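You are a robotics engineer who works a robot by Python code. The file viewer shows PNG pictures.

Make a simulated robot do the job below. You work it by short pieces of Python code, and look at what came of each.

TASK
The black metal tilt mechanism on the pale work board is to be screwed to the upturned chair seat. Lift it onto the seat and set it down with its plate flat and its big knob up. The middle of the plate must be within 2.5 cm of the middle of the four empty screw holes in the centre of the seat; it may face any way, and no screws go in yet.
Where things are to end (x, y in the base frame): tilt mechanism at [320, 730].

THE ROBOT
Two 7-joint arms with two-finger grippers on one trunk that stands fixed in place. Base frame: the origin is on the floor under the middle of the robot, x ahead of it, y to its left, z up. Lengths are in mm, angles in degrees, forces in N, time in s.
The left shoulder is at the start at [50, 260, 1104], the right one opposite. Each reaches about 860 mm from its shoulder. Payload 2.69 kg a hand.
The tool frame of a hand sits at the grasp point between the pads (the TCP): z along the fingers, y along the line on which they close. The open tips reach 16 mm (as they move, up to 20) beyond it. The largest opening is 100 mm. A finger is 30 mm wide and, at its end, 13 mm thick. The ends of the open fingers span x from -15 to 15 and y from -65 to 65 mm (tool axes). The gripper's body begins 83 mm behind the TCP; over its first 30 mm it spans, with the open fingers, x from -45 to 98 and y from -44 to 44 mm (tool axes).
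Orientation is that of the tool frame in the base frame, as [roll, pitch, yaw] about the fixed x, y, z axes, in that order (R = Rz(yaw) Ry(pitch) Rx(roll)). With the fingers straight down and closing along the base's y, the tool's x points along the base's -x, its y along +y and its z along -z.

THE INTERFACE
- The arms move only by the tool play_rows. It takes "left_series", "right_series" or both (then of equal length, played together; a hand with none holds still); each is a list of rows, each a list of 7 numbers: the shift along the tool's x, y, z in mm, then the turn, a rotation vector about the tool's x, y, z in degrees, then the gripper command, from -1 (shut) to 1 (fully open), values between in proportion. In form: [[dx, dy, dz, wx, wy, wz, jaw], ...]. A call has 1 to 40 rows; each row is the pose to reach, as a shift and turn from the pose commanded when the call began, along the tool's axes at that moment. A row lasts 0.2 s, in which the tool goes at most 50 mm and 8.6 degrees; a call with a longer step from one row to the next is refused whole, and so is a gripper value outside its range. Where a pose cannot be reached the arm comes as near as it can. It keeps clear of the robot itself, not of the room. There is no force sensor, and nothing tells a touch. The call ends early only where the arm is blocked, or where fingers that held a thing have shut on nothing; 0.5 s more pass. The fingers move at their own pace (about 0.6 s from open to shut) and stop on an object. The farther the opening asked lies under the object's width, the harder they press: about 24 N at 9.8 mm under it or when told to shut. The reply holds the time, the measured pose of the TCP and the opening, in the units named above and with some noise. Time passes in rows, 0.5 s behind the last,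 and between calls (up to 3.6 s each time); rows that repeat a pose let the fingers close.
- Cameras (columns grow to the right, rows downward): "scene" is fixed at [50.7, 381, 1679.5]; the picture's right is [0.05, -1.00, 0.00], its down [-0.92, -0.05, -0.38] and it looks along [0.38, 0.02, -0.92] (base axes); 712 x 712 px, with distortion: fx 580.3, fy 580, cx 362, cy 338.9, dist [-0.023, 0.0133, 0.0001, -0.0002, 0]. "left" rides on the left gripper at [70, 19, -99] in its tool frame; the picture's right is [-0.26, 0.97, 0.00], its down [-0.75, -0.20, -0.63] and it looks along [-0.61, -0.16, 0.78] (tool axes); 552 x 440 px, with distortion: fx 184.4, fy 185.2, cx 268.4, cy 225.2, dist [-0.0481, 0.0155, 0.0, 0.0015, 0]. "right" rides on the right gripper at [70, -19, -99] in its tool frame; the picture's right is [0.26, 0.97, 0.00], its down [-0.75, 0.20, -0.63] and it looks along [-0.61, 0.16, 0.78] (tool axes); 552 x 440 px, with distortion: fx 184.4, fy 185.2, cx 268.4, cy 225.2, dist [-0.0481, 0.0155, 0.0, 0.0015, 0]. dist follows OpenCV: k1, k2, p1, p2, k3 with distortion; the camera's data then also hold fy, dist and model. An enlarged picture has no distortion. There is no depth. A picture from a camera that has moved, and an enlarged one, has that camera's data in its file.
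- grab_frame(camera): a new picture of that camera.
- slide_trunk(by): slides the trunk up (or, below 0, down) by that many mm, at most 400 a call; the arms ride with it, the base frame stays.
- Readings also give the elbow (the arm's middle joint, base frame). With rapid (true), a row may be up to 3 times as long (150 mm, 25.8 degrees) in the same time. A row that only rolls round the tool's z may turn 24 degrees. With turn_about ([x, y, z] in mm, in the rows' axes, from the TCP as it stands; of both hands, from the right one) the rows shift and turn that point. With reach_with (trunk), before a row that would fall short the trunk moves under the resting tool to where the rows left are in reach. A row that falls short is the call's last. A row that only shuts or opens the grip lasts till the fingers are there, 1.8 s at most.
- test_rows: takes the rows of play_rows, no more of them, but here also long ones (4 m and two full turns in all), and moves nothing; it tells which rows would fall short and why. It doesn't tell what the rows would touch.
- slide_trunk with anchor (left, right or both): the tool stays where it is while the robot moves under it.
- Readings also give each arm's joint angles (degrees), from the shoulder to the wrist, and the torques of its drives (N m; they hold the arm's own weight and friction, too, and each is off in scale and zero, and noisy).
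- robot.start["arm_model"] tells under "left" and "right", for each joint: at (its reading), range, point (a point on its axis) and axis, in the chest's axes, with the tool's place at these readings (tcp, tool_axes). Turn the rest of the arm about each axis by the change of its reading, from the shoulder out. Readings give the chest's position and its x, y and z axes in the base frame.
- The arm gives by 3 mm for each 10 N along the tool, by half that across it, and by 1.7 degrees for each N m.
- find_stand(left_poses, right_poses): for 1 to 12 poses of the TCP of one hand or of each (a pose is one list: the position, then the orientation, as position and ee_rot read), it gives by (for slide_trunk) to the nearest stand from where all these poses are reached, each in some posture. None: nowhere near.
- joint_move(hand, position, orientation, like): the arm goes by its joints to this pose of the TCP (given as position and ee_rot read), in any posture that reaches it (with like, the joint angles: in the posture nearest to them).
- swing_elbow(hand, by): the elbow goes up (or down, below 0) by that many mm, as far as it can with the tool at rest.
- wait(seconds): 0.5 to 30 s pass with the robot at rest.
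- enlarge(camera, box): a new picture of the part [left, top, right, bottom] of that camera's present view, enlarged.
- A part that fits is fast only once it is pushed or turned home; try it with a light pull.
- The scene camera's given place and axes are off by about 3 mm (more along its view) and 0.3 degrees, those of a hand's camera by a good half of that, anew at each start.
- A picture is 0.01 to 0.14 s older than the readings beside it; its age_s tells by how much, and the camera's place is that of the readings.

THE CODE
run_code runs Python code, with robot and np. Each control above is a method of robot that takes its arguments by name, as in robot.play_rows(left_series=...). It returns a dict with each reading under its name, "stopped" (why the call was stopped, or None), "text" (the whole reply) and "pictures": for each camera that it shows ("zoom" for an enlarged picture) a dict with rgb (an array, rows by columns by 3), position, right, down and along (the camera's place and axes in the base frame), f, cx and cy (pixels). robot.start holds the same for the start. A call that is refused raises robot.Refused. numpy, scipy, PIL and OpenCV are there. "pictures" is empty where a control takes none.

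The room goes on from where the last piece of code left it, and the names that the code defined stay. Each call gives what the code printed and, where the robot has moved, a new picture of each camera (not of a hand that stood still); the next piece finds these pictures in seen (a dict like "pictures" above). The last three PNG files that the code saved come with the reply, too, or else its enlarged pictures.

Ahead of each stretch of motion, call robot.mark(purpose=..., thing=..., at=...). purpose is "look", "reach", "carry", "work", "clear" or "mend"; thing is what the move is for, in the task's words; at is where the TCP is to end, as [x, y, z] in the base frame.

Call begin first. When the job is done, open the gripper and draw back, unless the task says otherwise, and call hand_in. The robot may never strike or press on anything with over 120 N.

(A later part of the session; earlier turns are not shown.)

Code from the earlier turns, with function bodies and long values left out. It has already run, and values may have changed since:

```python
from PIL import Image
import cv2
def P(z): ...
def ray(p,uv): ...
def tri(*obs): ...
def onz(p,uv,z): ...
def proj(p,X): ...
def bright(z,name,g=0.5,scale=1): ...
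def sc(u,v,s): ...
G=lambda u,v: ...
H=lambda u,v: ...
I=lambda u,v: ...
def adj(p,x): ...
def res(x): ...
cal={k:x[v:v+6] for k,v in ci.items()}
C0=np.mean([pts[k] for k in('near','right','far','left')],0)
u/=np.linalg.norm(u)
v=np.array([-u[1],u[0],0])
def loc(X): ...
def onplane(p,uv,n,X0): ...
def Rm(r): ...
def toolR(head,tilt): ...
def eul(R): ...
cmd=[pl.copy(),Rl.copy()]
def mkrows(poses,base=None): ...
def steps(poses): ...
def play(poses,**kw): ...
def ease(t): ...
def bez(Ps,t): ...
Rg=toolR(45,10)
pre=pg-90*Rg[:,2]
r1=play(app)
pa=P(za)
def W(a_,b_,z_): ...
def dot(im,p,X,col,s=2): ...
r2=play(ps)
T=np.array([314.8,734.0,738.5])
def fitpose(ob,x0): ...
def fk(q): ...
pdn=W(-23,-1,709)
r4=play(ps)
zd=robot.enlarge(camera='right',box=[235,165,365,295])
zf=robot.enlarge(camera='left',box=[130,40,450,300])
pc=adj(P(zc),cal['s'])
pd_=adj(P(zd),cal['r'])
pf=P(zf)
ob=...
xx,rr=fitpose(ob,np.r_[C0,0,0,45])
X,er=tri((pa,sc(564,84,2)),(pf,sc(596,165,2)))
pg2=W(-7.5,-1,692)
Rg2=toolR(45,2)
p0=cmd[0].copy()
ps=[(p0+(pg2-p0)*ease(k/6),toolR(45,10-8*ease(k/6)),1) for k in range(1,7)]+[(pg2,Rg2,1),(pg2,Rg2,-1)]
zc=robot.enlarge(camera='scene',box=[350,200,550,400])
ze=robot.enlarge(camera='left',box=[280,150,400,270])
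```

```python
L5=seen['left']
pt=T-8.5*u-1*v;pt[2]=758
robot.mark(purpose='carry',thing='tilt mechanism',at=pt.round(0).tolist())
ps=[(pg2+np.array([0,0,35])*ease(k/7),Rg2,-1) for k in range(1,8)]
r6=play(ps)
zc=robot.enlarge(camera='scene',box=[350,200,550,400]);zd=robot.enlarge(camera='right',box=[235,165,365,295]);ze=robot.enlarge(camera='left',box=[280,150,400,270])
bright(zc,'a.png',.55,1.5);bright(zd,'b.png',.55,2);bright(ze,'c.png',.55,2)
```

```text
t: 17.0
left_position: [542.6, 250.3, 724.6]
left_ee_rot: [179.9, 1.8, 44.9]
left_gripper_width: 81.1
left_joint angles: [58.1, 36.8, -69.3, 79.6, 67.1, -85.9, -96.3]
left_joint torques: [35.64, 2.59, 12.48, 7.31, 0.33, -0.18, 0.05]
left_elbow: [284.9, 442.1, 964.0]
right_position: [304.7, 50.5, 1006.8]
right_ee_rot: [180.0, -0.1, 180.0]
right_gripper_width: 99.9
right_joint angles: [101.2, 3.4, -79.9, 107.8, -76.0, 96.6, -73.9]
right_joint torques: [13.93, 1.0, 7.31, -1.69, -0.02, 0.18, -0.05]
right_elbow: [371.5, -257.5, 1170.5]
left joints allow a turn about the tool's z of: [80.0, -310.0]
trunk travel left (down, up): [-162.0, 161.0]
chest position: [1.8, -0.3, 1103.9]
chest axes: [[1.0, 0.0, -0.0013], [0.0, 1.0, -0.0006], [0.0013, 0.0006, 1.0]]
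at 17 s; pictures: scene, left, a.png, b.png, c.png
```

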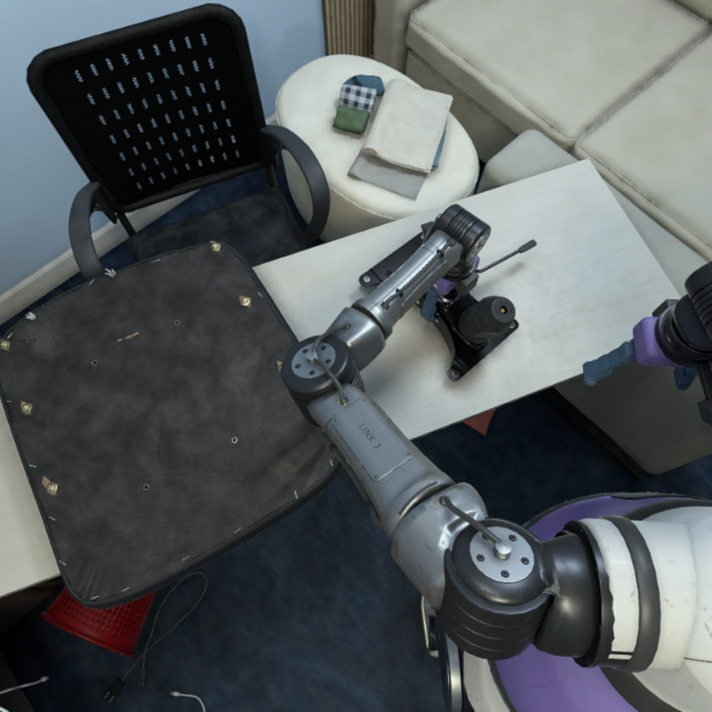

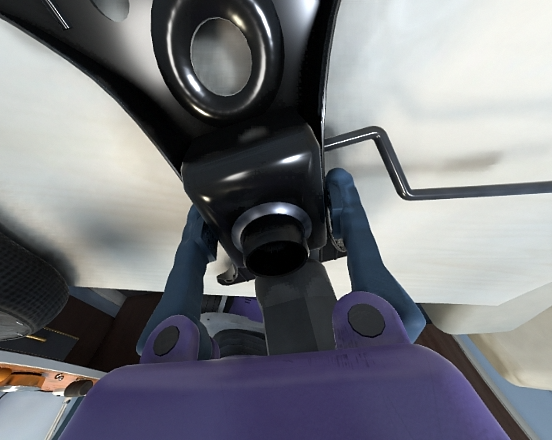

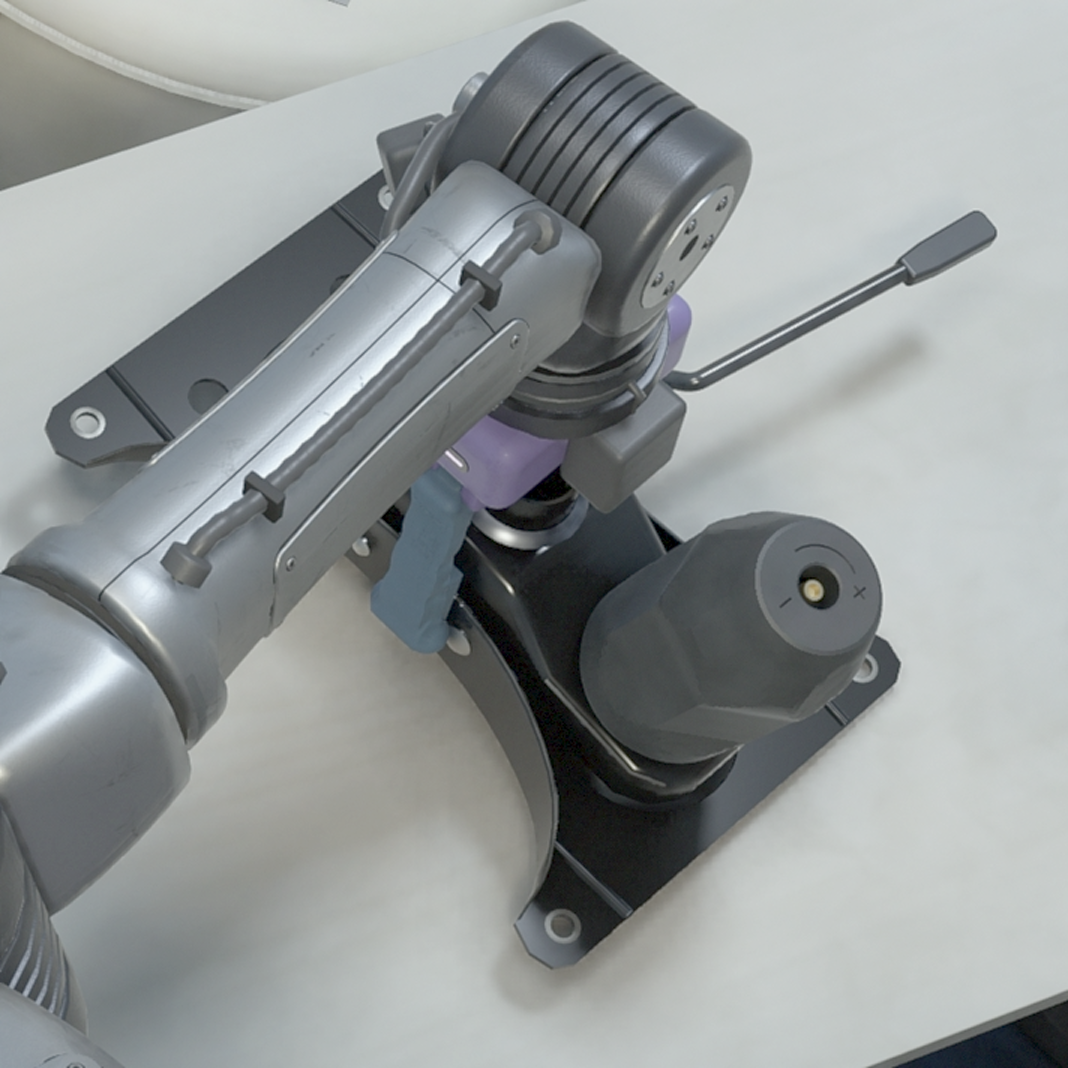

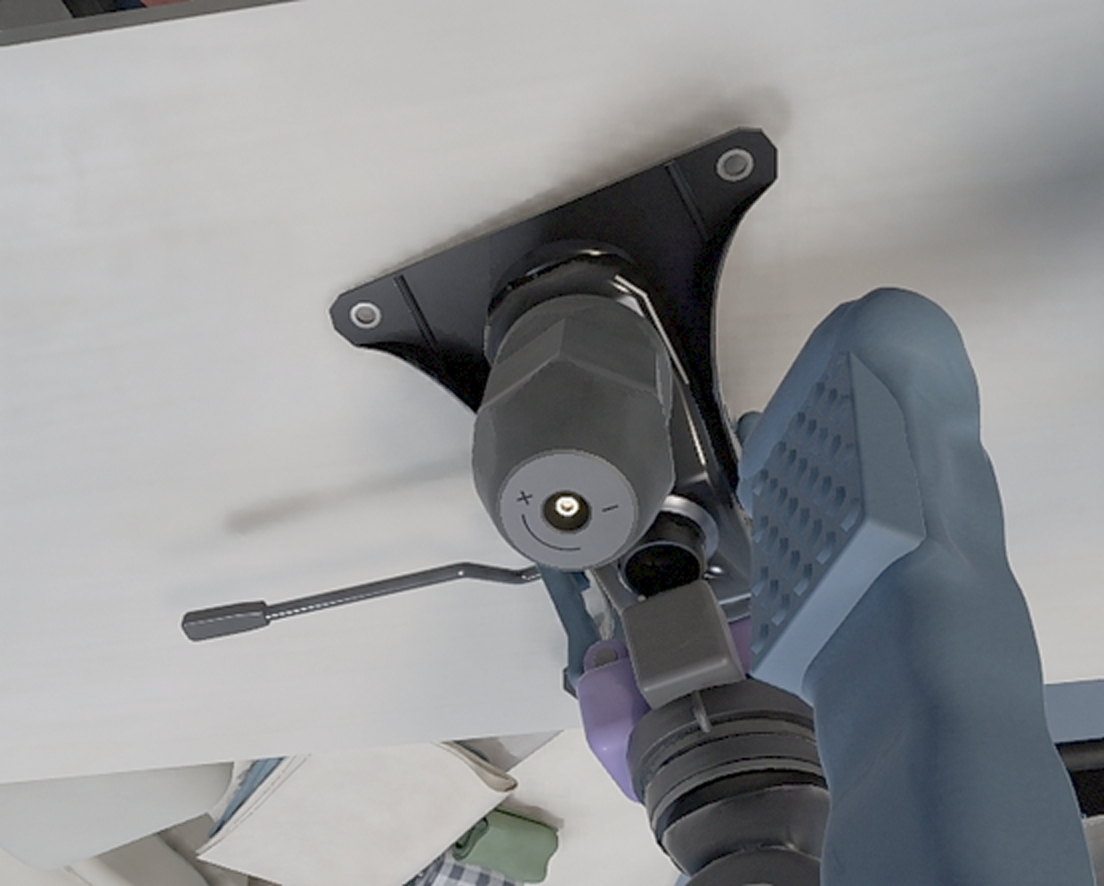

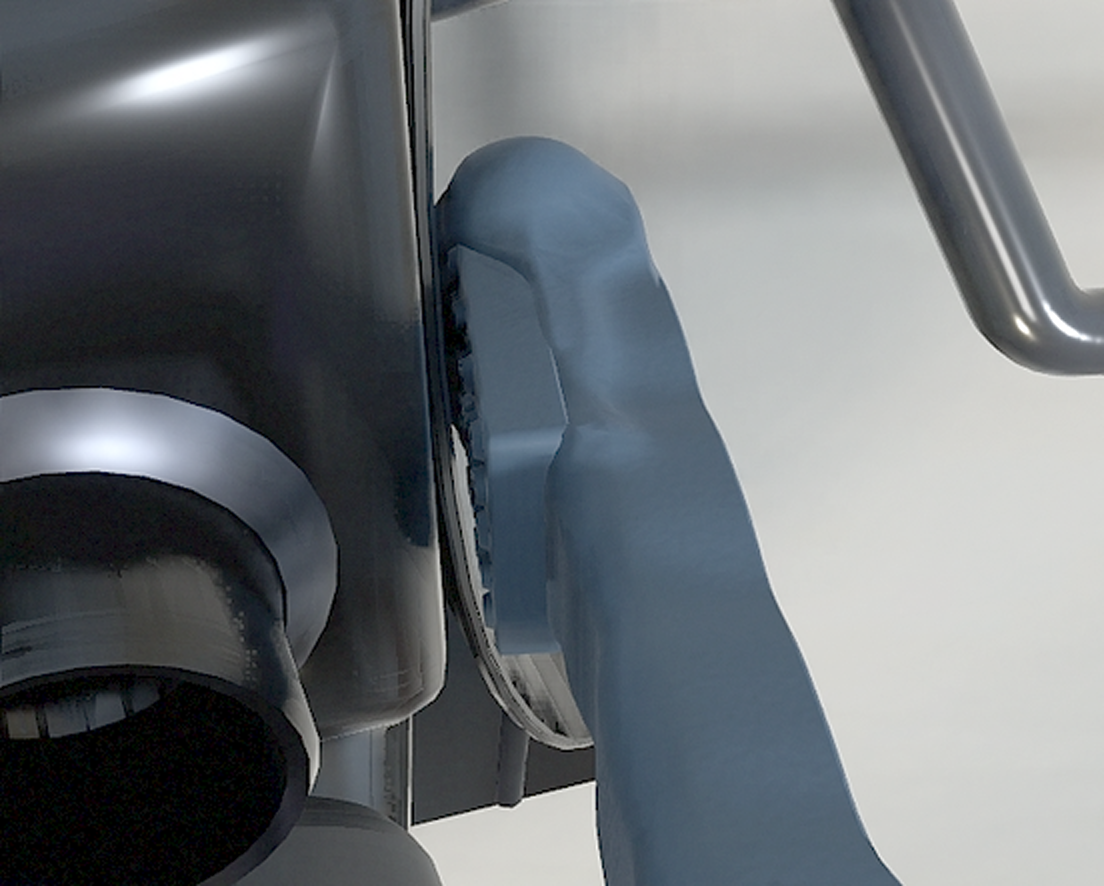

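```python
L6=seen['left']
pc=adj(P(zc),cal['s']);pd_=adj(P(zd),cal['r'])
ob=[(n,pc,sc(*uv,1.5)) for n,uv in [('near',(562,926)),('right',(862,667)),('brass',(813,589)),('knobplus',(860,592)),('knobminus',(785,602)),('riv2',(361,548)),('left',(87,422))]]
ob+=[(n,pd_,sc(*uv,2)) for n,uv in [('near',(734,164)),('right',(365,315)),('brass',(567,505)),('knobplus',(525,498)),('knobminus',(610,509))]]
xx,rr=fitpose(ob,np.r_[C0,0,0,45]);print(xx.round(1),rr)
R=Rm(xx[3:])
for q in [(133,85,0),(133,-85,0),(-133,85,0),(-133,-85,0)]: print((xx[:3]+R@q).round(1))
print('tcp in mech',R.T@(np.array(r6['left_position'])-xx[:3]))
R6=Rm(r6['left_ee_rot']);p6=np.array(r6['left_position'])
for q in [(-8,37.5,40),(-8,-37.5,40),(-8,32,52),(-8,-32,52)]: print(q,(R6.T@(xx[:3]+R@q-p6)).round(1))
print(np.array(r6['left_joint torques'])-r4['left_joint torques'])
pp,ax,t=fk(r6['left_joint angles'])
print('Nm per N',np.array([ax[k]@np.cross(t-pp[k],[0,0,1])/1000 for k in range(7)]).round(3))
```

```text
[547.4 261.5 690.2   5.7  -4.7  44.5] [ 1.4 -0.3 -1.2 -0.9  0.4 -0.5 -0.4 -1.   0.7 -0.8  0.4 -1.6  1.6  0.7
  0.9 -0.7  1.9 -0.9  0.6 -1.1  0.8 -1.7  0.9 -1.9]
[582.3 414.2 709.5]
[701.8 294.5 692.7]
[393.1 228.5 687.7]
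[512.6 108.7 670.8]
tcp in mech [-8.42329785 -1.05393317 35.52860044]
(-8, 37.5, 40) [ -0.2 -37.9  -8.4]
(-8, -37.5, 40) [ 0.1 36.7 -0.8]
(-8, 32, 52) [ -1.6 -31.2 -19.7]
(-8, -32, 52) [ -1.3  32.4 -13.2]
[10.4   0.54  5.77  3.32  0.15  0.02 -0.04]
Nm per N [ 0.492 -0.005  0.301  0.132  0.006 -0.    -0.   ]
at 17 s; pictures: none, as the robot has not moved
```

```python
fr=robot.grab_frame(camera='left');print(fr['text'][:200])
print(np.abs(cv2.GaussianBlur(fr['pictures']['left']['rgb'].astype(float)-L6['rgb'],(0,0),1)).max())
def Tgt(hd,du,z):
    q=T+du*np.array([np.cos(np.radians(hd)),np.sin(np.radians(hd)),0]);q[2]=z;return q
for th in (40,):
    g3=W(-27,-1,695);R_=toolR(45,th)
    base=[(W(-7.5,-1,707),Rg2,-1),(g3,R_,-1),(g3+[0,0,110],R_,-1)]
    print(th,robot.test_rows(left_series=mkrows(base))['text'])
    for hd in (0,15,32.4,45,70,90,105,122):
        print(hd,robot.test_rows(left_series=mkrows(base+[(Tgt(hd,-27,805),toolR(hd,th),-1),(Tgt(hd,-27,761),toolR(hd,th),-1)]))['text'])
        print('   ',robot.find_stand(left_poses=[[*g3,*eul(R_)],[*(g3+[0,0,110]),*eul(R_)],[*Tgt(hd,-27,805),*eul(toolR(hd,th))],[*Tgt(hd,-27,761),*eul(toolR(hd,th))]])['text'])
```

```text
taken
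14.706436780042385
40 every row is in reach
0 left hand would fall short: row 4, 5 (row 4: joint 6, 7 at its end (1 is at the shoulder); short by 169.0 mm and 13.0 degrees; another posture of the arm reaches the last pose; with reach_with the robot looks for a place from which the rows are in reach)
    by: -100.0
15 left hand would fall short: row 4, 5 (row 4: joint 6, 7 at its end (1 is at the shoulder); short by 129.0 mm and 8.0 degrees; another posture of the arm reaches the last pose; with reach_with the robot looks for a place from which the rows are in reach)
    by: None
32.4 left hand would fall short: row 4, 5 (row 4: joint 6, 7 at its end (1 is at the shoulder); short by 81.0 mm and 2.0 degrees; the last pose is in reach with the trunk moved by -50.0 mm; with reach_with the robot looks for a place from which the rows are in reach)
    by: None
45 left hand would fall short: row 4, 5 (row 4: joint 6, 7 at its end (1 is at the shoulder); short by 46.0 mm and 0.0 degrees; the last pose is in reach with the trunk moved by -100.0 mm; with reach_with the robot looks for a place from which the rows are in reach)
    by: None
70 left hand would fall short: row 4, 5 (row 4: joint 6 at its end (1 is at the shoulder); short by 19.0 mm and 1.0 degrees; no clear posture reaches the last pose from here; it does with the tool turned by [28.0, -10.0, 0.0] degrees about the base axes; with reach_with the robot looks for a place from which the rows are in reach)
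    by: None
90 left hand would fall short: row 5 (row 5: the arm is stretched; short by 39.0 mm and 0.0 degrees; the last pose is in reach with the trunk moved by -50.0 mm; with reach_with the robot looks for a place from which the rows are in reach)
    by: None
105 every row is in reach
    by: None
122 every row is in reach
    by: -100.0
at 17 s; pictures: scene
```

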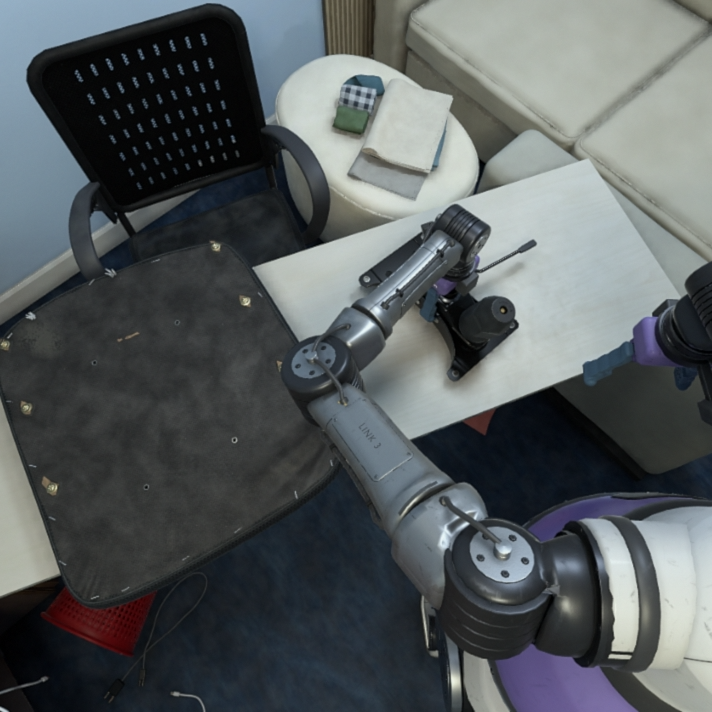

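```python
g3=W(-26,-0.5,695);Rg3=toolR(45,40)
robot.mark(purpose='mend',thing='tilt mechanism',at=g3.round(0).tolist())
p0=cmd[0].copy();pdn=W(-7.5,-1,707)
ps=[(p0+(pdn-p0)*ease(k/5),Rg2,-1) for k in range(1,6)]+[(pdn,Rg2,-1),(pdn,Rg2,1)]
for k in range(1,11):
    t=ease(k/10)
    ps.append((bez([pdn,np.r_[g3[:2],706],g3],t),toolR(45,2+38*ease(min(1,k/9))),1))
print(steps(ps));tr=robot.test_rows(left_series=mkrows(ps))['text'];print(tr)
for p,R,j in ps[7:]: print(loc(p),loc(p+R@[-46,0,-83]))
```

```text
(np.float64(5.920000000000073), np.float64(6.307270233196164))
every row is in reach
[ -8.5  -1.  706.9] [-49.7  -1.  792.4]
[-11.1  -0.9 706.7] [-47.   -0.9 794.5]
[-14.6  -0.8 706.1] [-42.6  -0.8 796.8]
[-1.820e+01 -7.000e-01  7.051e+02] [-3.660e+01 -7.000e-01  7.982e+02]
[-2.140e+01 -6.000e-01  7.035e+02] [-2.940e+01 -6.000e-01  7.981e+02]
[-2.370e+01 -6.000e-01  7.015e+02] [-2.180e+01 -6.000e-01  7.964e+02]
[-2.510e+01 -5.000e-01  6.993e+02] [-1.490e+01 -5.000e-01  7.936e+02]
[-2.580e+01 -5.000e-01  6.972e+02] [-9.800e+00 -5.000e-01  7.907e+02]
[-2.600e+01 -5.000e-01  6.956e+02] [-7.900e+00 -5.000e-01  7.888e+02]
[-2.60e+01 -5.00e-01  6.95e+02] [-7.900e+00 -5.000e-01  7.881e+02]
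at 17 s; pictures: scene
```

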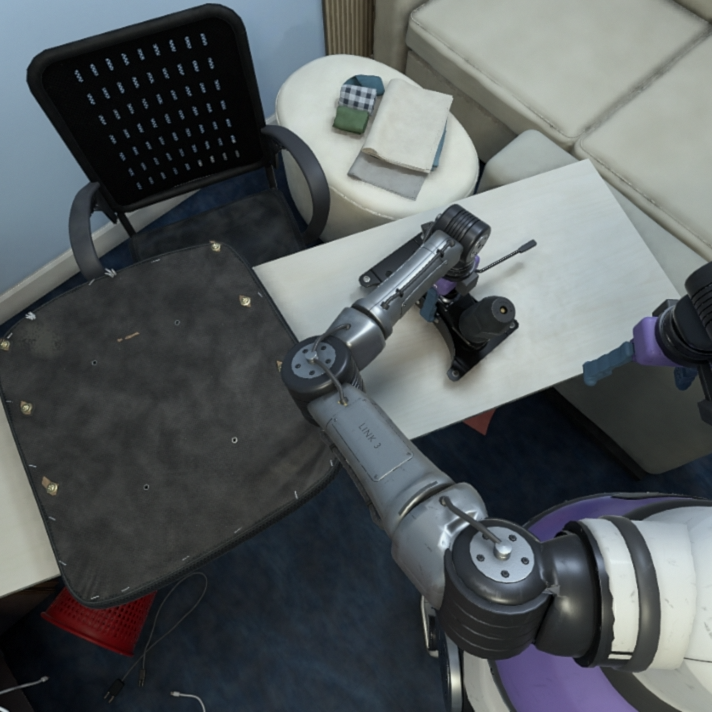

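```python
r7=play(ps)
zc=robot.enlarge(camera='scene',box=[350,200,550,400]);zd=robot.enlarge(camera='right',box=[235,165,365,295]);ze=robot.enlarge(camera='left',box=[280,150,400,270])
bright(zc,'a.png',.55,1.5);bright(zd,'b.png',.55,2);bright(ze,'c.png',.55,2)
```

```text
t: 20.8
left_position: [528.1, 237.6, 695.5]
left_ee_rot: [-179.9, 40.2, 44.9]
left_gripper_width: 99.3
left_joint angles: [57.2, 22.9, -60.4, 37.8, 92.4, -99.0, -125.7]
left_joint torques: [27.44, 2.39, 4.46, 4.74, 0.4, -0.43, 0.08]
left_elbow: [318.0, 373.7, 942.0]
right_position: [304.1, 49.9, 1006.9]
right_ee_rot: [180.0, 0.0, 180.0]
right_gripper_width: 99.9
right_joint angles: [101.2, 3.4, -79.9, 107.8, -76.0, 96.7, -73.9]
right_joint torques: [12.51, 0.87, 7.22, -1.7, 0.01, 0.01, -0.05]
right_elbow: [375.0, -260.3, 1171.0]
left joints allow a turn about the tool's z of: [40.0, -300.0]
trunk travel left (down, up): [-162.0, 161.0]
chest position: [0.7, 0.5, 1102.4]
chest axes: [[1.0, 0.0, 0.0], [0.0, 1.0, -0.0001], [0.0, 0.0001, 1.0]]
at 21 s; pictures: scene, left, a.png, b.png, c.png
```

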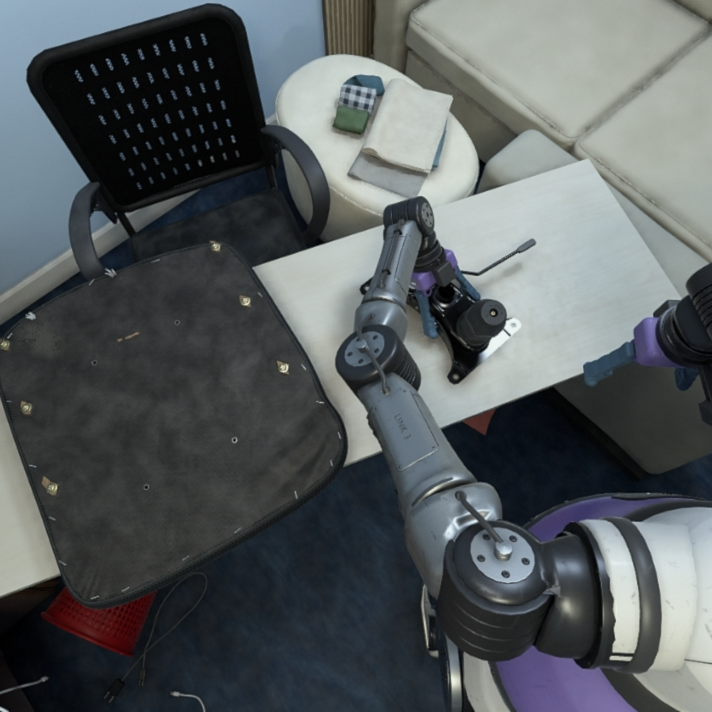

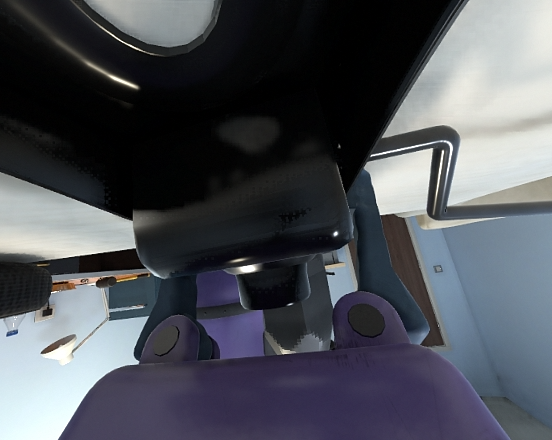

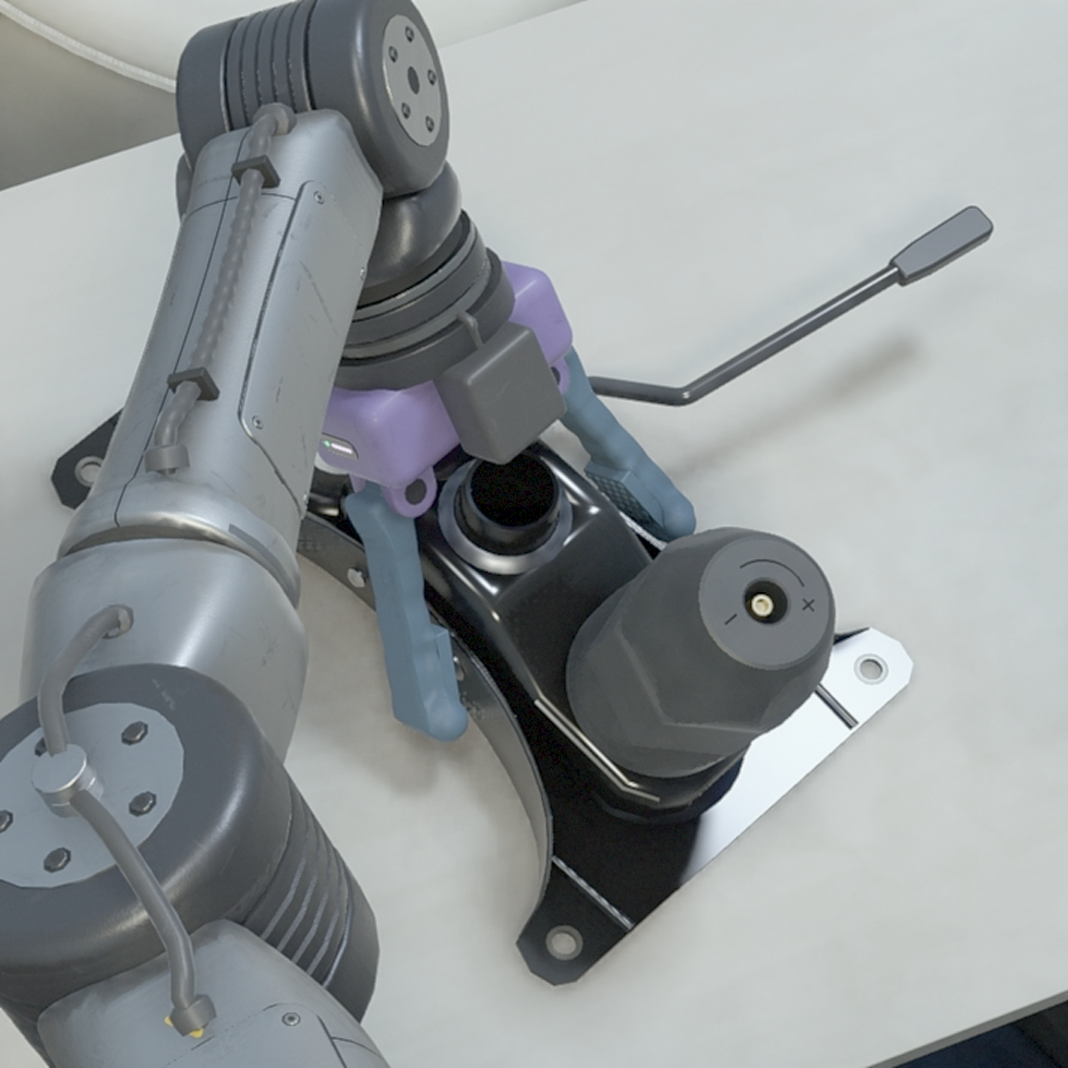

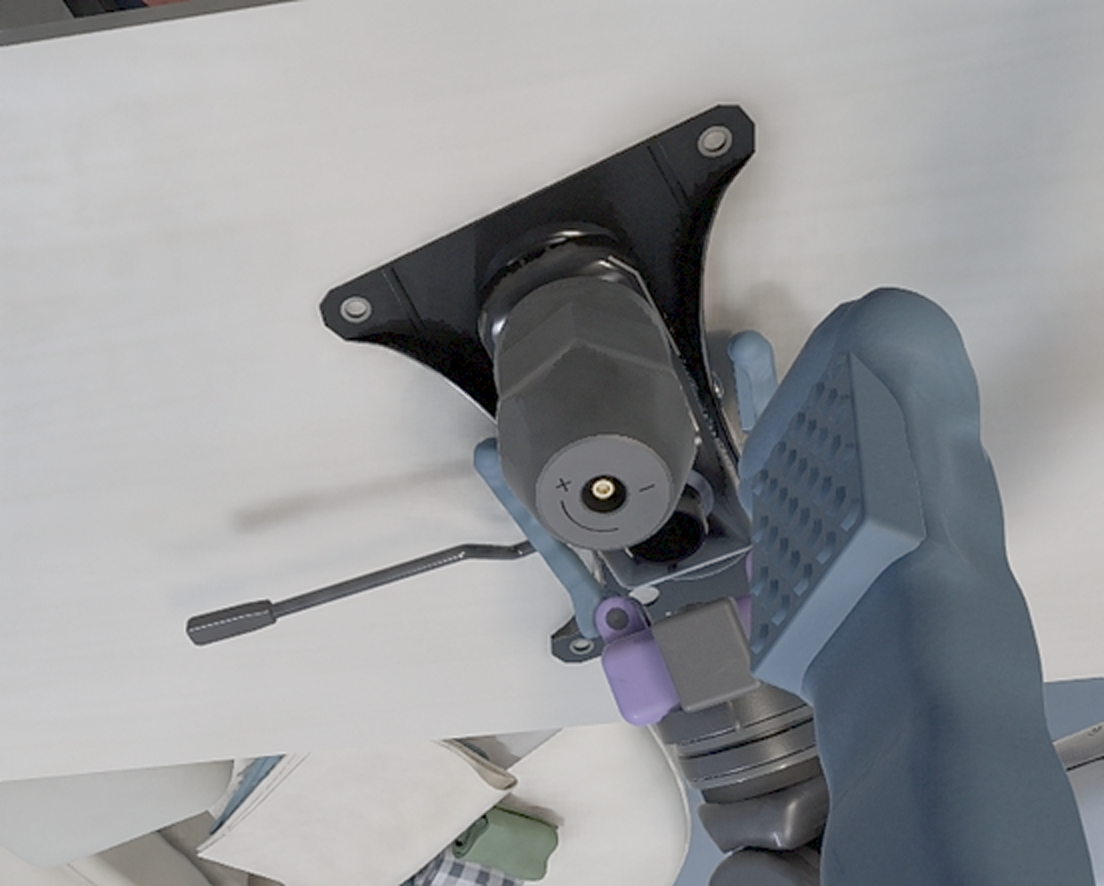

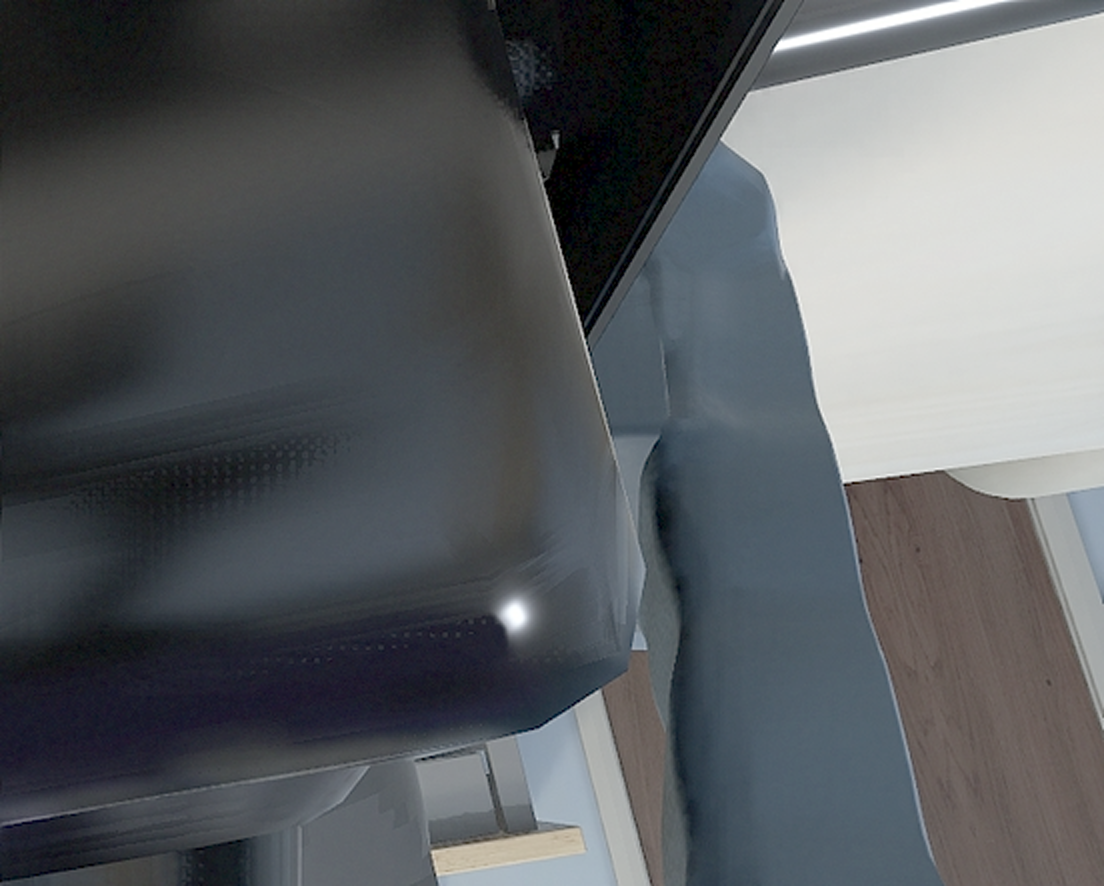

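```python
r8=play([(g3,Rg3,-1)])
L8=robot.grab_frame(camera='left')['pictures']['left']
robot.mark(purpose='carry',thing='tilt mechanism',at=Tgt(110,-27,761).round(0).tolist())
r9=play([(g3+np.array([0,0,25])*ease(k/7),Rg3,-1) for k in range(1,8)])
zc=robot.enlarge(camera='scene',box=[350,200,550,400]);zd=robot.enlarge(camera='right',box=[235,165,365,295])
bright(zc,'a.png',.55,1.5);bright(zd,'b.png',.55,2)
L9=robot.grab_frame(camera='left')['pictures']['left']
Image.fromarray(((np.hstack([L8['rgb'],L9['rgb']])/255)**.55*255).astype(np.uint8)).save('c.png')
```

```text
t: 21.9
left_position: [529.6, 238.5, 694.5]
left_ee_rot: [179.9, 40.1, 44.9]
left_gripper_width: 92.8
left_joint angles: [57.2, 22.7, -60.4, 37.5, 92.3, -98.9, -125.9]
left_joint torques: [26.72, 3.5, 3.93, 3.35, 0.1, -0.8, -0.04]
left_elbow: [318.0, 373.7, 942.0]
right_position: [304.1, 49.7, 1007.0]
right_ee_rot: [180.0, 0.0, 180.0]
right_gripper_width: 99.9
right_joint angles: [101.2, 3.4, -79.9, 107.8, -76.0, 96.6, -73.9]
right_joint torques: [12.99, 1.21, 7.27, -1.91, -0.05, 0.08, 0.01]
right_elbow: [374.4, -259.1, 1169.2]
left joints allow a turn about the tool's z of: [40.0, -300.0]
trunk travel left (down, up): [-162.0, 161.0]
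chest position: [0.7, 0.2, 1102.4]
chest axes: [[1.0, 0.0, 0.0], [0.0, 1.0, 0.0002], [0.0, -0.0002, 1.0]]
t: 23.6
left_position: [528.8, 237.1, 718.8]
left_ee_rot: [-179.9, 40.2, 45.2]
left_gripper_width: 92.8
left_joint angles: [57.4, 25.4, -59.1, 43.8, 93.0, -100.7, -121.6]
left_joint torques: [35.93, 2.27, 8.18, 7.23, 1.54, -1.52, -0.05]
left_elbow: [311.8, 387.2, 948.8]
right_position: [305.6, 50.8, 1007.8]
right_ee_rot: [180.0, -0.1, 180.0]
right_gripper_width: 99.9
right_joint angles: [101.2, 3.4, -79.9, 107.8, -76.0, 96.7, -73.9]
right_joint torques: [12.97, 0.8, 7.03, -1.4, -0.05, 0.04, -0.01]
right_elbow: [374.1, -258.4, 1169.3]
left joints allow a turn about the tool's z of: [50.0, -290.0]
trunk travel left (down, up): [-162.0, 161.0]
chest position: [1.1, 1.6, 1102.0]
chest axes: [[1.0, 0.0, -0.0012], [0.0, 1.0, -0.0006], [0.0012, 0.0006, 1.0]]
at 24 s; pictures: scene, left, a.png, b.png, c.png
```

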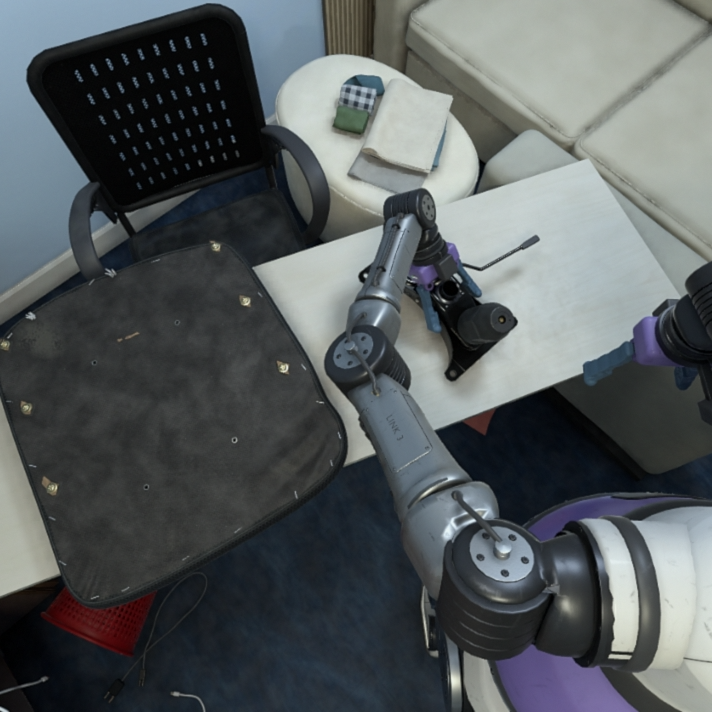

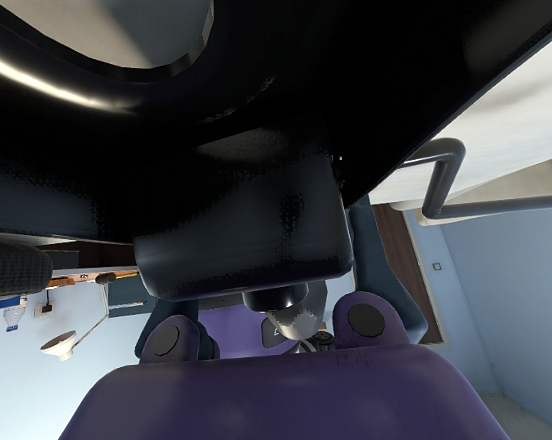

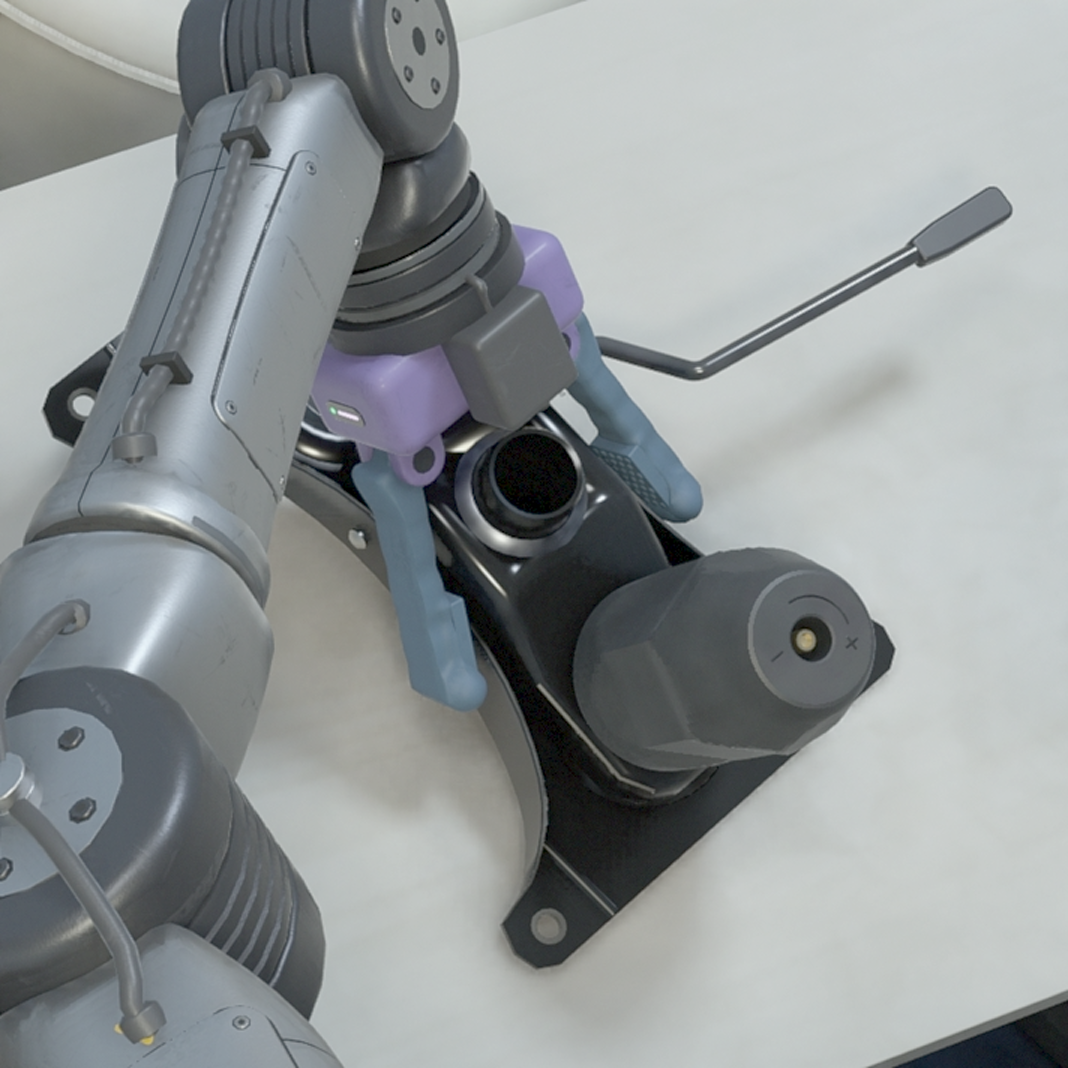

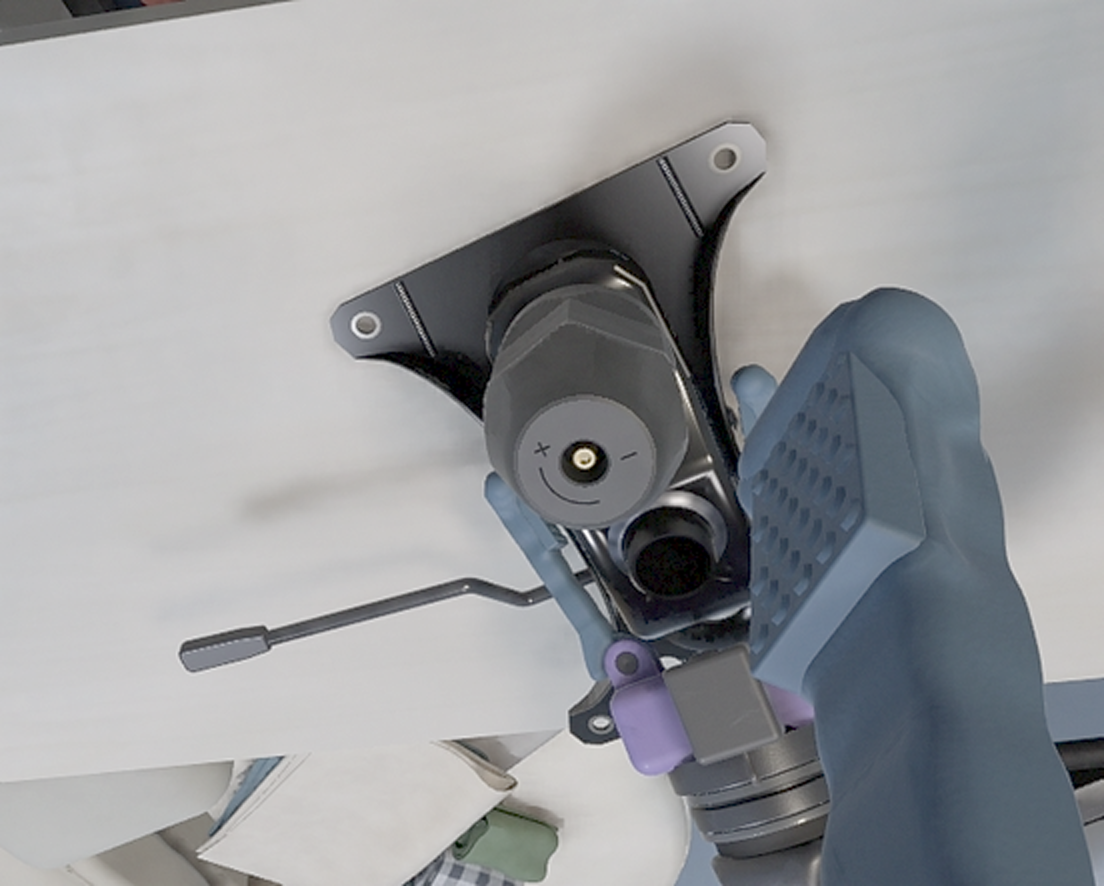

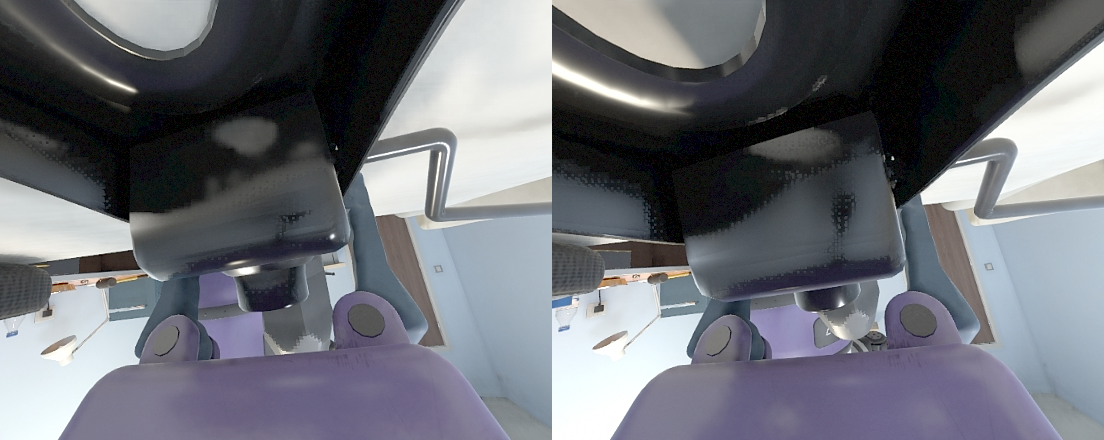

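```python
pc=adj(P(zc),cal['s']);pd_=adj(P(zd),cal['r'])
ob=[(n,pc,sc(*uv,1.5)) for n,uv in [('near',(548,926)),('brass',(806,640)),('knobplus',(852,644)),('knobminus',(777,657)),('riv2',(357,539)),('left',(84,404))]]
ob+=[(n,pd_,sc(*uv,2)) for n,uv in [('near',(725,157)),('right',(365,324)),('brass',(584,458)),('knobplus',(542,449)),('knobminus',(629,455)),('far',(600,722))]]
def report(ob,r,x0):
    xx,rr=fitpose(ob,x0);print(xx.round(1),rr)
    R=Rm(xx[3:])
    for q in [(133,85,0),(133,-85,0),(-133,85,0),(-133,-85,0)]: print((xx[:3]+R@q).round(1))
    Rt=Rm(r['left_ee_rot']);ptc=np.array(r['left_position'])
    for nm,q in [('tcp',(0,0,0)),('heel low',(11,0,-21)),('heel high',(-11,0,-21)),('cam',(70,19,-99)),('bound',(98,19,-83)),('bound2',(98,19,-105))]: print(nm,(R.T@(ptc+Rt@q-xx[:3])).round(1))
    return xx
x9=report(ob,r9,np.r_[C0,0,0,45])
```

```text
[ 5.508e+02  2.634e+02  6.972e+02  1.000e-01 -1.080e+01  4.480e+01] [ 1.  -0.2 -0.  -0.7 -0.2 -1.4  0.3 -0.8  0.3 -0.3  0.8 -0.3  0.2 -0.4
  1.6 -0.3  0.4 -1.6  0.6 -1.7  0.3 -1.5  1.9 -0.1]
[583.5 415.8 722.3]
[703.4 295.2 721.9]
[398.1 231.6 672.5]
[518.  111.1 672.1]
tcp [-29.5  -3.1  27.6]
heel low [-6.2 -3.  32.3]
heel high [-20.1  -3.1  49.4]
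cam [ 91.6 -21.5  35.5]
bound [ 96.8 -21.5   3.7]
bound2 [113.9 -21.4  17.5]
at 24 s; pictures: none, as the robot has not moved
```

```python
p0=cmd[0].copy()
r10=play([(p0+np.array([0,0,25])*ease(k/7),Rg3,-1) for k in range(1,8)])
zc=robot.enlarge(camera='scene',box=[350,200,550,400]);zd=robot.enlarge(camera='right',box=[235,165,365,295])
bright(zc,'a.png',.55,1.5);bright(zd,'b.png',.55,2)
L10=robot.grab_frame(camera='left')['pictures']['left']
Image.fromarray(((np.hstack([L9['rgb'],L10['rgb']])/255)**.55*255).astype(np.uint8)).save('c.png')
```

```text
t: 25.3
left_position: [528.2, 237.6, 747.0]
left_ee_rot: [179.8, 39.9, 44.6]
left_gripper_width: 0.0
left_joint angles: [59.1, 27.6, -60.3, 48.0, 95.4, -101.9, -118.8]
left_joint torques: [25.79, 3.52, 5.27, 3.81, 0.22, -0.41, 0.1]
left_elbow: [316.2, 395.1, 957.9]
right_position: [304.1, 48.9, 1007.9]
right_ee_rot: [180.0, 0.0, 180.0]
right_gripper_width: 99.9
right_joint angles: [101.2, 3.5, -79.9, 107.8, -76.0, 96.6, -73.9]
right_joint torques: [13.36, 0.67, 7.23, -2.14, -0.05, 0.09, -0.08]
right_elbow: [374.1, -258.4, 1169.3]
left joints allow a turn about the tool's z of: [50.0, -290.0]
trunk travel left (down, up): [-161.0, 161.0]
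chest position: [1.1, -1.1, 1103.2]
chest axes: [[1.0, 0.0, -0.0002], [0.0, 1.0, 0.0003], [0.0002, -0.0003, 1.0]]
stopped in row 7 (left hand): the held thing left the tool; the commanded pose is now the measured one
at 25 s; pictures: scene, left, a.png, b.png, c.png
```

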